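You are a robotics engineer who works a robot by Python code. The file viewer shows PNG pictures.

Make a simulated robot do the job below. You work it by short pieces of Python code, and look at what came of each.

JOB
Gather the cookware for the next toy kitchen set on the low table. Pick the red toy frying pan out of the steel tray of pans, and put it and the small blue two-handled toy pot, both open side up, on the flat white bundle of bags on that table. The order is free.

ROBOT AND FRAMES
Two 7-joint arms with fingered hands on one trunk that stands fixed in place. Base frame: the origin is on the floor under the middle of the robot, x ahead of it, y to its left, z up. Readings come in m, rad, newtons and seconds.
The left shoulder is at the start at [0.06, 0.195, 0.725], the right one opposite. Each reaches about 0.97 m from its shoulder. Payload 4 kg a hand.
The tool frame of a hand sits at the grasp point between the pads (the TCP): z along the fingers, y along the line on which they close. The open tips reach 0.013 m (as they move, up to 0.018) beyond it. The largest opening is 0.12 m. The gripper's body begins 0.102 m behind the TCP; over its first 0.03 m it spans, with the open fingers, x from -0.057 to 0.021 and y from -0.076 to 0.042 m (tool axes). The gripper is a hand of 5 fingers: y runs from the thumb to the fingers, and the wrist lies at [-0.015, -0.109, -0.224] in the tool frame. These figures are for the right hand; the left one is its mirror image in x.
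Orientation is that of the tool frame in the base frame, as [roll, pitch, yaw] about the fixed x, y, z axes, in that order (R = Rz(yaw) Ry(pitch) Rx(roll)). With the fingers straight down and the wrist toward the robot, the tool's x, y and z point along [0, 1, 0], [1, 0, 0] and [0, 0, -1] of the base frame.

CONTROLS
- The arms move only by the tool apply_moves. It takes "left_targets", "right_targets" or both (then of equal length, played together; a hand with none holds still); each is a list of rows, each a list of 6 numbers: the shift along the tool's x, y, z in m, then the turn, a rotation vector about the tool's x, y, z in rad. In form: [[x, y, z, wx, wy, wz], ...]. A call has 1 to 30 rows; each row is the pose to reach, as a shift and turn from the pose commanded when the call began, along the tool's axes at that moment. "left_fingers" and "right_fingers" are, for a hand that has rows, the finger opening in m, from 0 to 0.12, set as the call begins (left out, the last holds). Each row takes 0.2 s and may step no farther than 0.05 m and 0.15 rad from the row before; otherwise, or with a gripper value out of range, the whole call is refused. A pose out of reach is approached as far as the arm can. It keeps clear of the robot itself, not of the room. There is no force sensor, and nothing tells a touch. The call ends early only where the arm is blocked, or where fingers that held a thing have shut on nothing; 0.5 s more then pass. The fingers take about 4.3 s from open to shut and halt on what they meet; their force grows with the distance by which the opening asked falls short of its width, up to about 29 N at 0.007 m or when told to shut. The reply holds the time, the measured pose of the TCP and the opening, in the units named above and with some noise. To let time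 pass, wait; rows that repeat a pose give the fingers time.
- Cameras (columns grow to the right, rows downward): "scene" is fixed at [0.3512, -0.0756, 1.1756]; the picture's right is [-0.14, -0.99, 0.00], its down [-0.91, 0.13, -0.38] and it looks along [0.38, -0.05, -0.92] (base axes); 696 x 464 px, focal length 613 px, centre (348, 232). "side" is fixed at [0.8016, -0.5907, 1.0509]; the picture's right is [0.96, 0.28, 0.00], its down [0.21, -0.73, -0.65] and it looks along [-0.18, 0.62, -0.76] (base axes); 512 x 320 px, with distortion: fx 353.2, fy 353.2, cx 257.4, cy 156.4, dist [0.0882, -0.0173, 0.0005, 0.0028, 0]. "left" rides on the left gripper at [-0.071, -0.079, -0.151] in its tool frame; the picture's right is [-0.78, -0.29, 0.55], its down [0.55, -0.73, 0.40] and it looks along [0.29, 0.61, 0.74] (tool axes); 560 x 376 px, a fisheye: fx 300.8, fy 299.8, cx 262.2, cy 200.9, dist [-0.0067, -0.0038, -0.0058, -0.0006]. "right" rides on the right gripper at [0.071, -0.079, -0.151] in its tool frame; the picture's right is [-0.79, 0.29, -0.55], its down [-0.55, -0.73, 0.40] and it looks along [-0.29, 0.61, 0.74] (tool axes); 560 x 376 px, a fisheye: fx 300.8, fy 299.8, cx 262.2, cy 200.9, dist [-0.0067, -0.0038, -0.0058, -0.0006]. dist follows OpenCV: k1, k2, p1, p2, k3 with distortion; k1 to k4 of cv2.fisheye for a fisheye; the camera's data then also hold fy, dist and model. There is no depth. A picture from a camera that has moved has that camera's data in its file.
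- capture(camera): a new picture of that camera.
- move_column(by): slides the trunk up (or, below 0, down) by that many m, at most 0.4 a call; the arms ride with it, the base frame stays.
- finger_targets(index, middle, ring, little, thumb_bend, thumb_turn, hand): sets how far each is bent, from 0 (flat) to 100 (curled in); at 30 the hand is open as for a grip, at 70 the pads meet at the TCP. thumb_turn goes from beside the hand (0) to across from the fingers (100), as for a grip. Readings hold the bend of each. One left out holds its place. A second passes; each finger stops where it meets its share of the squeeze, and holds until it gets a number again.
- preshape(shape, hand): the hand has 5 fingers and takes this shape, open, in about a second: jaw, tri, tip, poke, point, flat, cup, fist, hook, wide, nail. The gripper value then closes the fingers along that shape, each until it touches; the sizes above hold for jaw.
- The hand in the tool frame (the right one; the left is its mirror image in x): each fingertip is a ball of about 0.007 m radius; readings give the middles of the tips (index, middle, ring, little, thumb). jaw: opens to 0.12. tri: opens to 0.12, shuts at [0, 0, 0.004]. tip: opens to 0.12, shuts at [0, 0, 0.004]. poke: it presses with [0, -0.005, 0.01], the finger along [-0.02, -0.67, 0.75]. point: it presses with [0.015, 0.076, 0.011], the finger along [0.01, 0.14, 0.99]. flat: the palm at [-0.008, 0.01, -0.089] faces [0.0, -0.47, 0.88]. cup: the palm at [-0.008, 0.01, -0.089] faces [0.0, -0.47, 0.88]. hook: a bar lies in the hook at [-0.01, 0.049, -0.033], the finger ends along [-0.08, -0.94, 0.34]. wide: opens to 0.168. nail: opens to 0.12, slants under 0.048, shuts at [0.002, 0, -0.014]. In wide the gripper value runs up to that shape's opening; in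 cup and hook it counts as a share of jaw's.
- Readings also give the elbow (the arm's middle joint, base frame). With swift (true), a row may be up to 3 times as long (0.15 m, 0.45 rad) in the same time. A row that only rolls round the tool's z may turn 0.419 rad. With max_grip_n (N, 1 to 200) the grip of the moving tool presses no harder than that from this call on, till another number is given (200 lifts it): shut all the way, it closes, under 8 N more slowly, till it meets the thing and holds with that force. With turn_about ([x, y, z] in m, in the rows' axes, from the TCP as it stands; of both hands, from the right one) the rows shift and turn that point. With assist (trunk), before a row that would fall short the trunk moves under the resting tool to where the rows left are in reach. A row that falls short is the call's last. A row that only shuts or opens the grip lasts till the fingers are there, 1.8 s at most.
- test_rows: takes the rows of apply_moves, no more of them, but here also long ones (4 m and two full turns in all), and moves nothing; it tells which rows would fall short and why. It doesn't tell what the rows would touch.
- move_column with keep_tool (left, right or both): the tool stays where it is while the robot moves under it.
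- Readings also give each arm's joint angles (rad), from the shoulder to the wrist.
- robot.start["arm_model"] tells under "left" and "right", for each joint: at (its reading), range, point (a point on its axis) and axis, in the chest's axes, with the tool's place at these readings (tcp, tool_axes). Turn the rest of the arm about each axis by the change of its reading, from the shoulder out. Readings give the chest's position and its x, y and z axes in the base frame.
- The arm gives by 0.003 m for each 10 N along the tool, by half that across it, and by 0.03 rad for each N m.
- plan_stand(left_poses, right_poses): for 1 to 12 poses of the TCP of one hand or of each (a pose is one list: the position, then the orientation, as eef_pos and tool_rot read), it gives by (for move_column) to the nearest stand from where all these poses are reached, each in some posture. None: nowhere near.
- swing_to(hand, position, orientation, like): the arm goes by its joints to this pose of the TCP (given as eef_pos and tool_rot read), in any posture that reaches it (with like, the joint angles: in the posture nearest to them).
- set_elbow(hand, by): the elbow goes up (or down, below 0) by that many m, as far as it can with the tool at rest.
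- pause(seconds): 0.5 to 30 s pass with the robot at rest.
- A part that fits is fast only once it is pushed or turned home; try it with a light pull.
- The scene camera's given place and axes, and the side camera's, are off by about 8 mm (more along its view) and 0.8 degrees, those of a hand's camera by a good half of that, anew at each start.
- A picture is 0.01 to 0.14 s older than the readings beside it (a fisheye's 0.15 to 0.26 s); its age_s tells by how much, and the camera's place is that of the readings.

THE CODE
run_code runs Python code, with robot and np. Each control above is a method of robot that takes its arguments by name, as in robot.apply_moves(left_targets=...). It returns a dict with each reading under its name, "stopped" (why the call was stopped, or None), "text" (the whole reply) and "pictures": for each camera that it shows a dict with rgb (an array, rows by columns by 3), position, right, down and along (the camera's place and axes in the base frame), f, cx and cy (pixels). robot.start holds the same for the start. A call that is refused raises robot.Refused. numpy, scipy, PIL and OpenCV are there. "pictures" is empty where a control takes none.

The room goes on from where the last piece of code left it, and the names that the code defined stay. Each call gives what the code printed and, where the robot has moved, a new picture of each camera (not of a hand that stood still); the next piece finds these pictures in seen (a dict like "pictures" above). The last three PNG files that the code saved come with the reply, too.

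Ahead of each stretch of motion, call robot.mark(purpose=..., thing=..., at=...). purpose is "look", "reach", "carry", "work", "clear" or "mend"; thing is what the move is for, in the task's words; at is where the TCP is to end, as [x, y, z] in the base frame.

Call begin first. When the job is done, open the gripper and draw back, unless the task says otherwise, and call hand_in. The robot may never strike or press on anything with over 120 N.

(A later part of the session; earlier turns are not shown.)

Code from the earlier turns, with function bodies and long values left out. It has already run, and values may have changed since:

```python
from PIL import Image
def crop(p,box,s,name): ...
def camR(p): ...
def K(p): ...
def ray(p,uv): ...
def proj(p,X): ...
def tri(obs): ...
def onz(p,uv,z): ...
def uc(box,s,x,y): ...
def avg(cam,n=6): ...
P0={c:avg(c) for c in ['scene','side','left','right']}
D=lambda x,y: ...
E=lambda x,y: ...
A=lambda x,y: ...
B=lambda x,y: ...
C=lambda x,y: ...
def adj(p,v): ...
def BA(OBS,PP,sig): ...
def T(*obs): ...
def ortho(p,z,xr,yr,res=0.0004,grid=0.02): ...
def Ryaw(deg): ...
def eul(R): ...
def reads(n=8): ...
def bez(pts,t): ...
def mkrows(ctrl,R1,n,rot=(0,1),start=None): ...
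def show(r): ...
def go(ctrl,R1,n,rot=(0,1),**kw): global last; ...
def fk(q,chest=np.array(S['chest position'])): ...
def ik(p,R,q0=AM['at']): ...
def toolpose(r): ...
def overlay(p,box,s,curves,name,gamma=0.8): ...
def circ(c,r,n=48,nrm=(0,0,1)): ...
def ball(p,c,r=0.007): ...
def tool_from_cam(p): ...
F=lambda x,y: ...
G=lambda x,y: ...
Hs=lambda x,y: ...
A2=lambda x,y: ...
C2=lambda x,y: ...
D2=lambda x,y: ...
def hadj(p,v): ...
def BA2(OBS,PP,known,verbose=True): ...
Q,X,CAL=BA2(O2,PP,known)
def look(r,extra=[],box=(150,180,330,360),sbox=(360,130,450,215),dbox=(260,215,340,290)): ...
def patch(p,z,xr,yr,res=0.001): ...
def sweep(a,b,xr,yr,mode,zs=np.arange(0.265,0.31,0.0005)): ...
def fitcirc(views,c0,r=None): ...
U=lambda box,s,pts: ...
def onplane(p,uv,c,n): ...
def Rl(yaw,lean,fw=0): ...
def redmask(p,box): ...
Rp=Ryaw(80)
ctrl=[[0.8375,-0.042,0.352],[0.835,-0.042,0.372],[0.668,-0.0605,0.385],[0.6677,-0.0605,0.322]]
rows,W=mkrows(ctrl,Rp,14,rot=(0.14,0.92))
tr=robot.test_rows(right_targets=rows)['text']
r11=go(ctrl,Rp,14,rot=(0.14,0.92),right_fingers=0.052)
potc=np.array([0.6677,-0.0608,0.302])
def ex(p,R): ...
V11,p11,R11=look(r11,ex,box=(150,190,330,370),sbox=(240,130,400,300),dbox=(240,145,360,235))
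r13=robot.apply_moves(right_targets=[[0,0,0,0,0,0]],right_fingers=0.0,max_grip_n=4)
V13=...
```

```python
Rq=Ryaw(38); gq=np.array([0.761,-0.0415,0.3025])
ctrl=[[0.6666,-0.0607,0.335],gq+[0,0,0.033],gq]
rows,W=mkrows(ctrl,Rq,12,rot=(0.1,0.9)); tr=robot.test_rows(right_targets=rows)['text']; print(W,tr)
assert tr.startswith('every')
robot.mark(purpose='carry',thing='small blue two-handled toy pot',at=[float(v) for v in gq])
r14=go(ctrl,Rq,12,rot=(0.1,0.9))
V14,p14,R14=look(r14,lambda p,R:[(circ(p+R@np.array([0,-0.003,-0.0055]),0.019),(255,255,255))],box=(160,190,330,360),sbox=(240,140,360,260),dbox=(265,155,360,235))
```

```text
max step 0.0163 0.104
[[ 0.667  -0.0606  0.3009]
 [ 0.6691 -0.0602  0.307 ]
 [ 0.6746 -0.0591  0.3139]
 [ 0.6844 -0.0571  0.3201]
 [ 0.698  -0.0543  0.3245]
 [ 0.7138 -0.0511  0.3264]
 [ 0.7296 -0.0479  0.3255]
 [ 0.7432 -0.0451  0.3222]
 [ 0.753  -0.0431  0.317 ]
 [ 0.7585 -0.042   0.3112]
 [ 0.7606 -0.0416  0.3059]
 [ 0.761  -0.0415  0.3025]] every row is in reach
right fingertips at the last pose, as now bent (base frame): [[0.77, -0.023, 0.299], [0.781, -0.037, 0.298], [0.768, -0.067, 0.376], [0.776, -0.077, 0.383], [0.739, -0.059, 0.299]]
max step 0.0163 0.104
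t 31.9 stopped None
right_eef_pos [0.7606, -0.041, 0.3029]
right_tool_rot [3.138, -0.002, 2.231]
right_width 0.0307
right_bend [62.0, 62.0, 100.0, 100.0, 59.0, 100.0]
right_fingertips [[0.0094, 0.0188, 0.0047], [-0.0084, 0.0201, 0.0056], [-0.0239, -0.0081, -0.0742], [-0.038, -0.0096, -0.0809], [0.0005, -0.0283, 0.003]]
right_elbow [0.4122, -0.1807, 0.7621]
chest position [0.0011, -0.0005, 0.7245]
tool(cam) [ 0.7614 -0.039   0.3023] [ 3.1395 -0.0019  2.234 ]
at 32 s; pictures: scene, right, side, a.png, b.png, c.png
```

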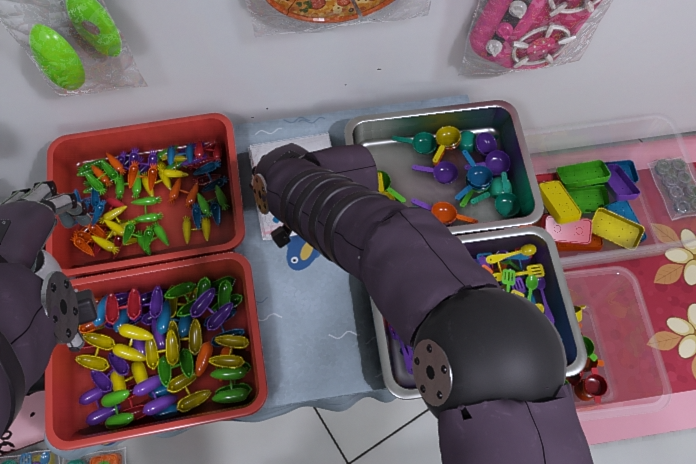

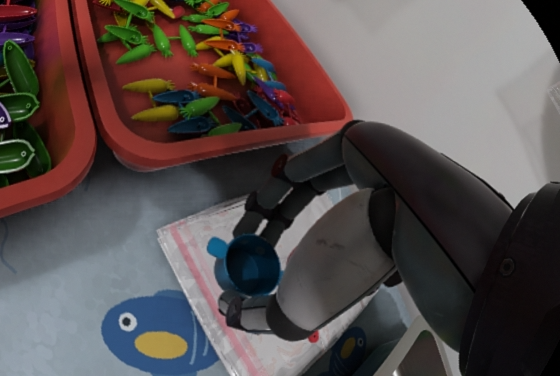

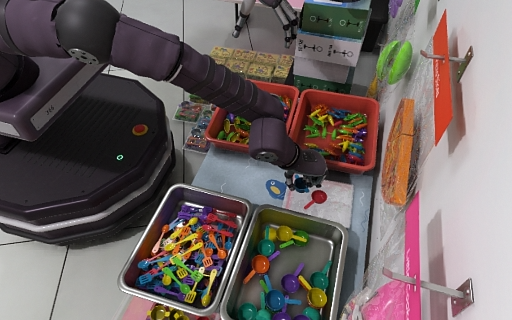

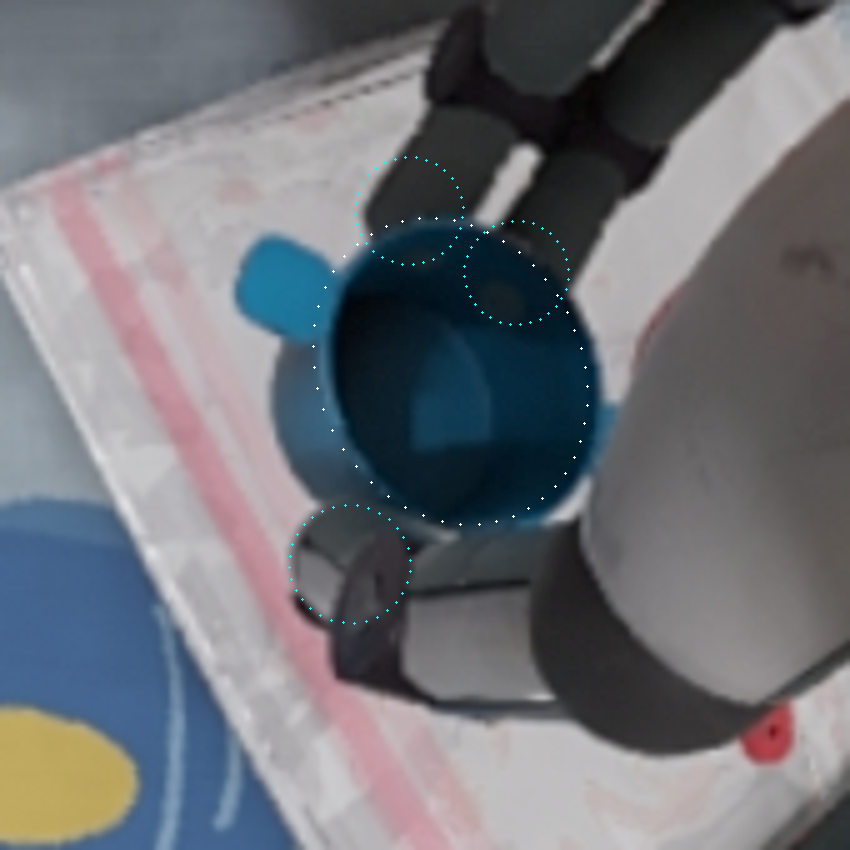

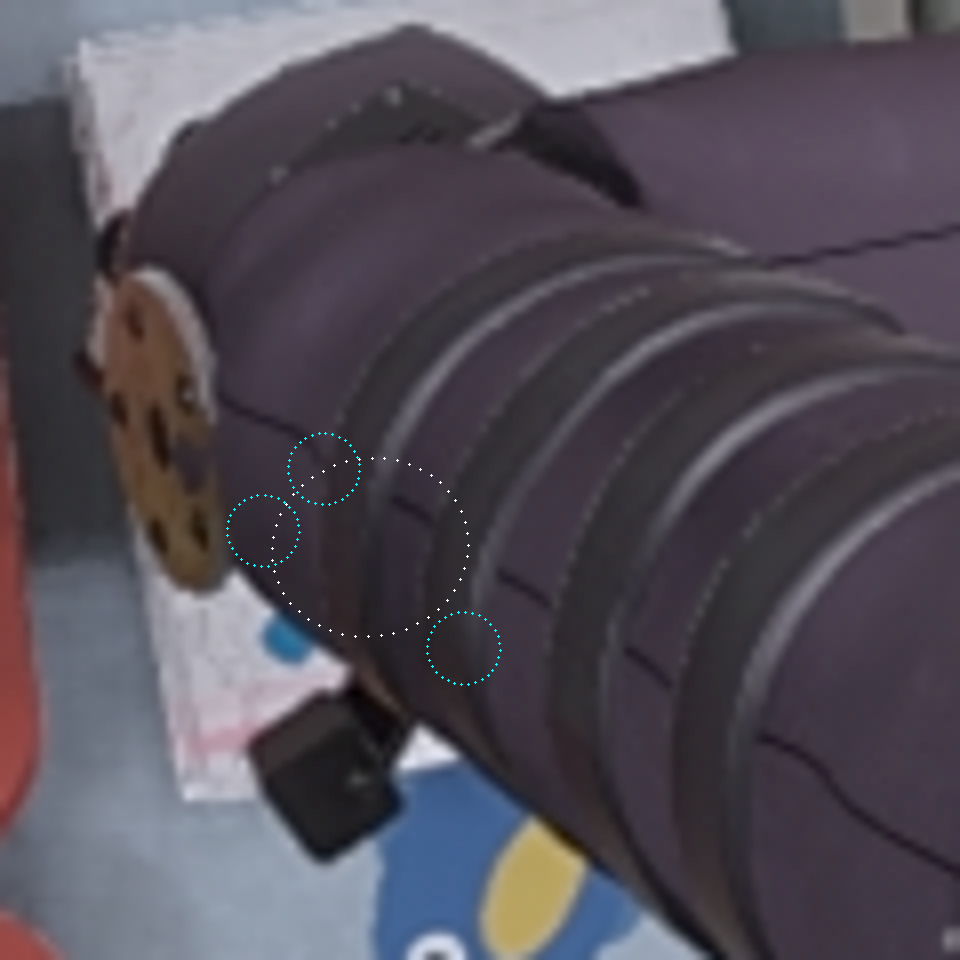

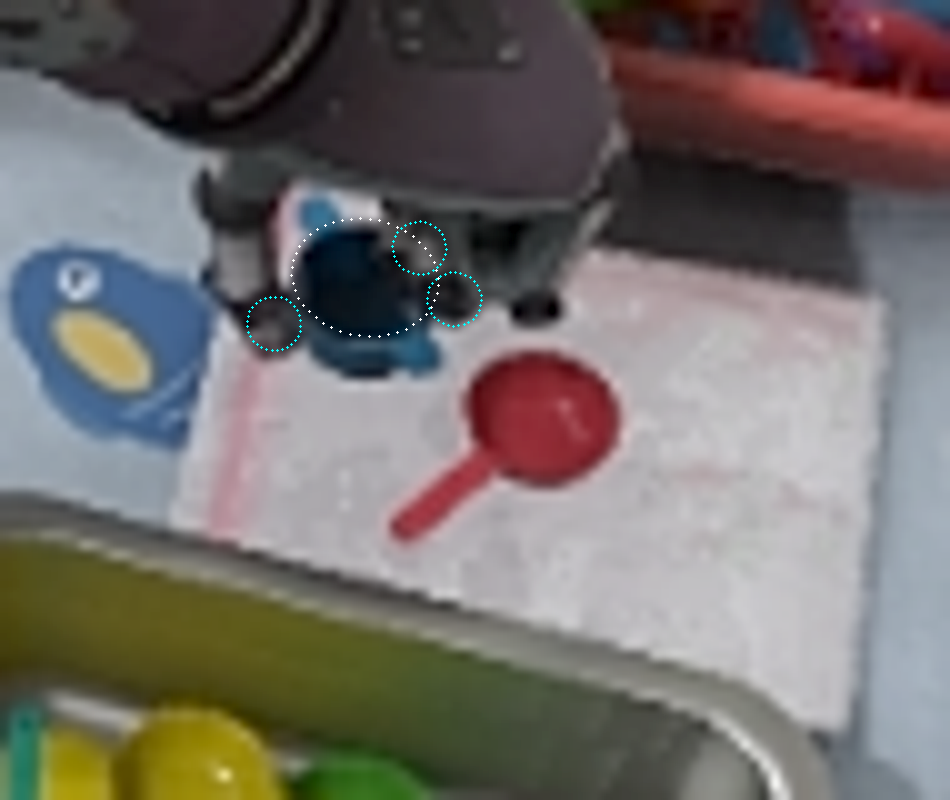

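```python
end=[0.62,-0.24,0.48]
ctrl=[gq+[0,0,0.07],gq+[0,0,0.12],[0.72,-0.10,0.465],end]
rows,W=mkrows(ctrl,Ryaw(25),13,rot=(0.3,1)); tr=robot.test_rows(right_targets=rows)['text']; print(W,tr)
assert tr.startswith('every')
robot.mark(purpose='clear',thing='small blue two-handled toy pot',at=end)
r15=robot.apply_moves(right_targets=[[0,0,0,0,0,0]],right_fingers=0.056); show(r15)
assert r15['right_width']>0.048
r16=go(ctrl,Ryaw(25),13,rot=(0.3,1))
VF={c:hadj(avg(c),CAL[c]) for c in ['scene','side','right','left']}
ims=[]
for c in VF:
    u=proj(VF[c],[0.795,-0.06,0.29])[0].astype(int); ims.append(overlay(VF[c],(u[0]-65,u[1]-65,u[0]+65,u[1]+65),4,[],None,0.7))
Image.fromarray(np.vstack([np.hstack(ims[:2]),np.hstack(ims[2:])])).save('a.png')
Image.fromarray(np.hstack([overlay(p,(190,60,390,320),3,[],None) for p in (P0['side'],VF['side'])])).save('b.png')
```

```text
max step 0.0414 0.034
[[ 0.761  -0.0415  0.3113]
 [ 0.7609 -0.0416  0.3258]
 [ 0.7604 -0.0424  0.3442]
 [ 0.7586 -0.0449  0.3648]
 [ 0.7547 -0.0505  0.3861]
 [ 0.7473 -0.061   0.4069]
 [ 0.7354 -0.0777  0.426 ]
 [ 0.7189 -0.1011  0.4427]
 [ 0.6982 -0.1302  0.4563]
 [ 0.675  -0.1629  0.4666]
 [ 0.6519 -0.1953  0.4736]
 [ 0.6324 -0.2227  0.4779]
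 [ 0.62   -0.24    0.48  ]] every row is in reach
right fingertips at the last pose, as now bent (base frame): [[0.633, -0.225, 0.475], [0.641, -0.24, 0.475], [0.623, -0.267, 0.554], [0.627, -0.279, 0.561], [0.594, -0.253, 0.477]]
t 33.1 stopped None
right_eef_pos [0.7593, -0.0396, 0.3012]
right_tool_rot [3.14, -0.002, 2.231]
right_width 0.0588
right_bend [51.0, 51.0, 95.0, 96.0, 50.0, 100.0]
right_fingertips [[0.0092, 0.0348, 0.0046], [-0.0078, 0.0336, 0.0045], [-0.0241, -0.0098, -0.066], [-0.0369, -0.0096, -0.0733], [-0.0003, -0.036, 0.0029]]
right_elbow [0.4137, -0.1813, 0.7607]
chest position [0.0012, -0.0005, 0.7245]
max step 0.0414 0.034
t 36.3 stopped None
right_eef_pos [0.6199, -0.2429, 0.4803]
right_tool_rot [-3.137, -0.003, 2.012]
right_width 0.0588
right_bend [51.0, 51.0, 95.0, 96.0, 50.0, 100.0]
right_fingertips [[0.0092, 0.0348, 0.0046], [-0.0078, 0.0336, 0.0045], [-0.0244, -0.0108, -0.0648], [-0.0369, -0.0096, -0.0733], [-0.0003, -0.036, 0.0029]]
right_elbow [0.2845, -0.316, 0.972]
chest position [0.0008, -0.0009, 0.7245]
at 36 s; pictures: scene, right, side, a.png, b.png
```

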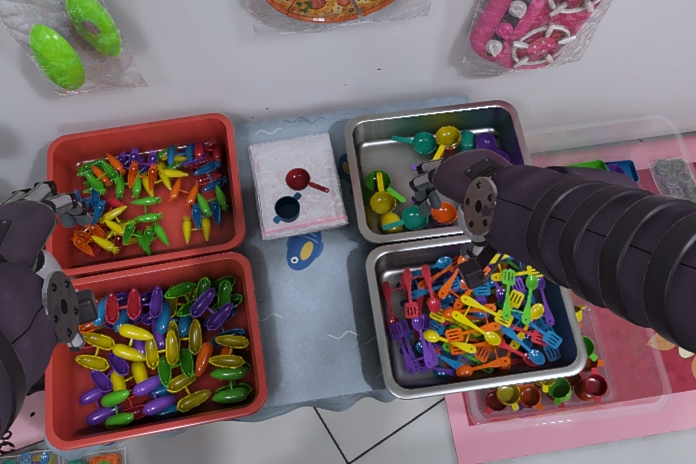

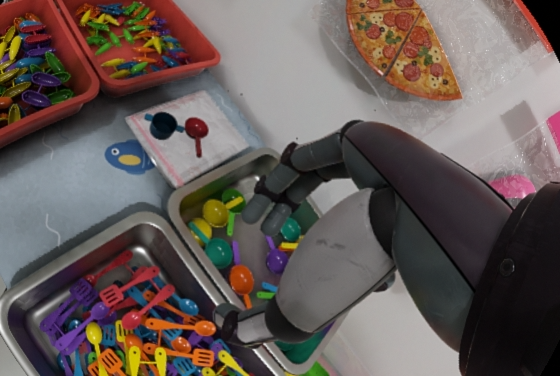

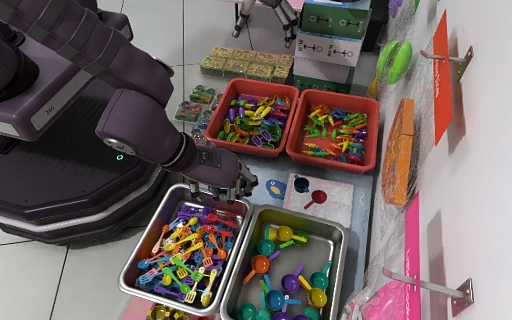

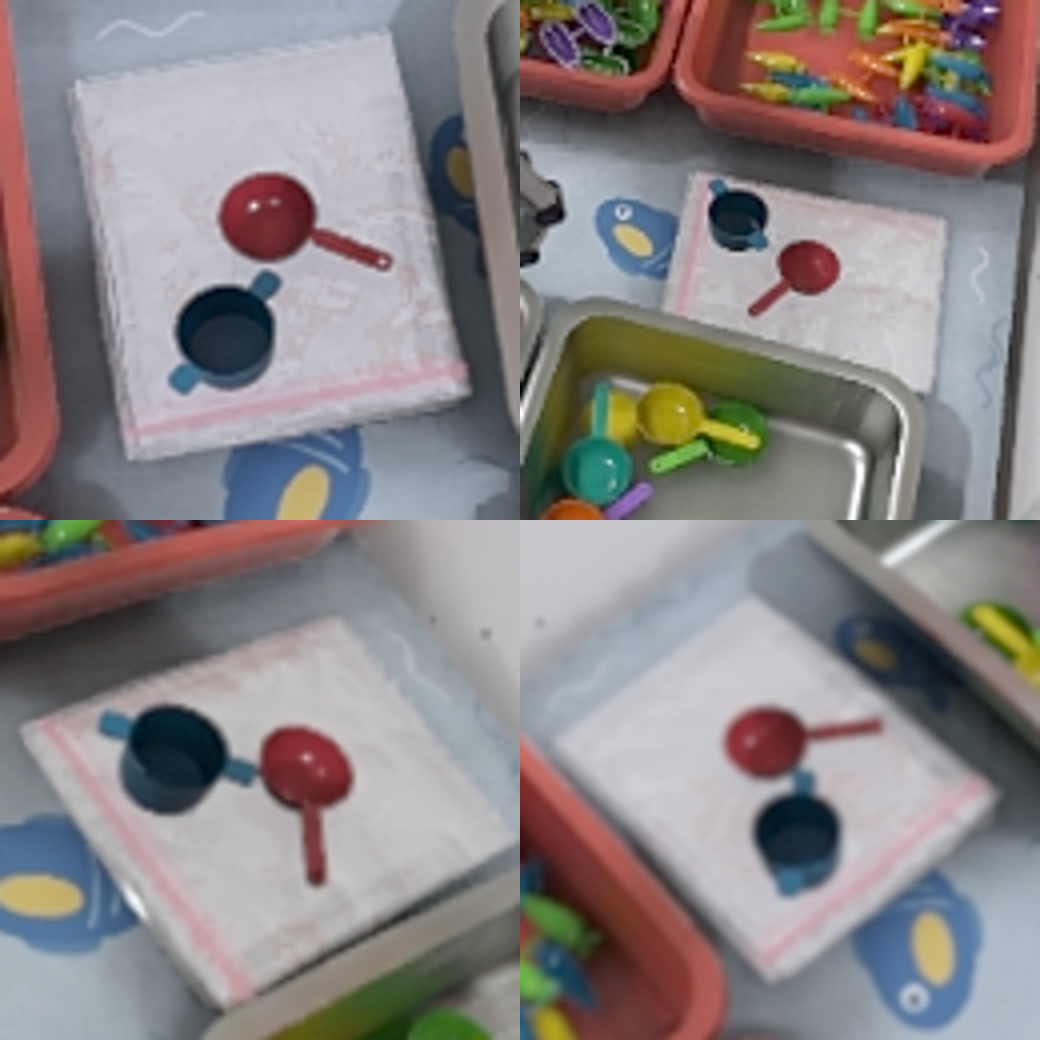

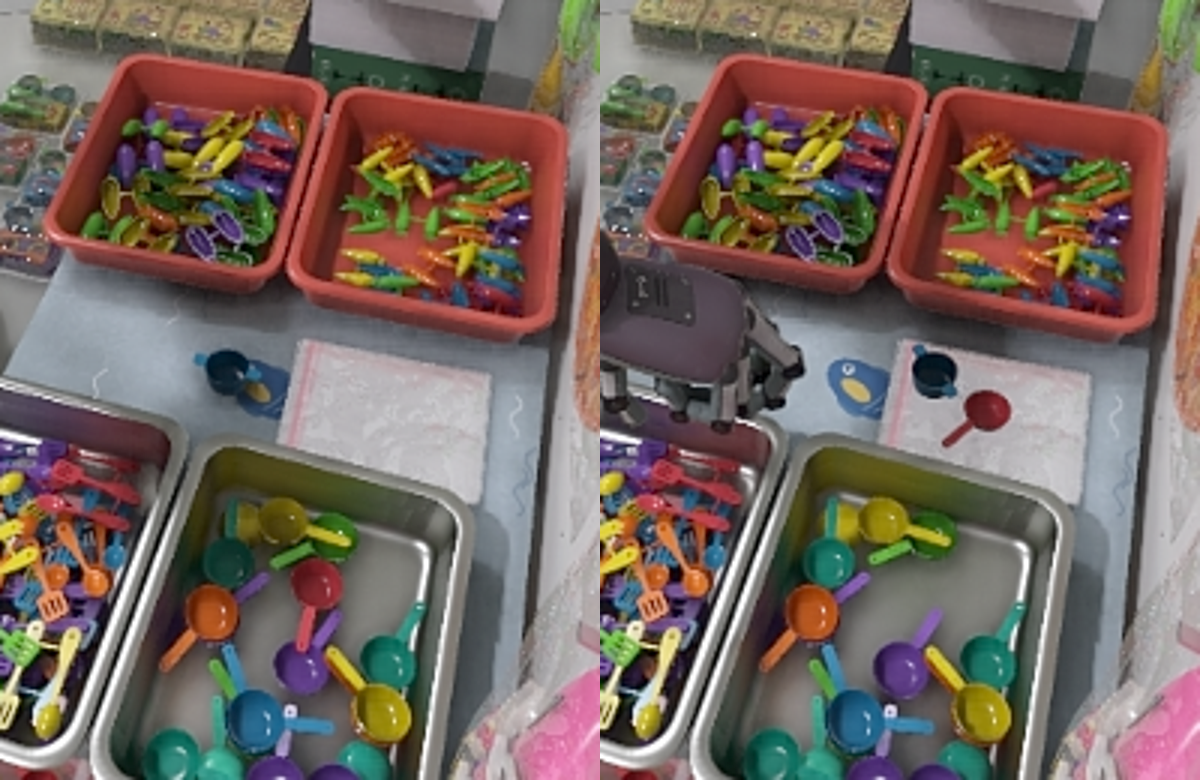

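Request:
hand_in()

```text
Handed in.
```

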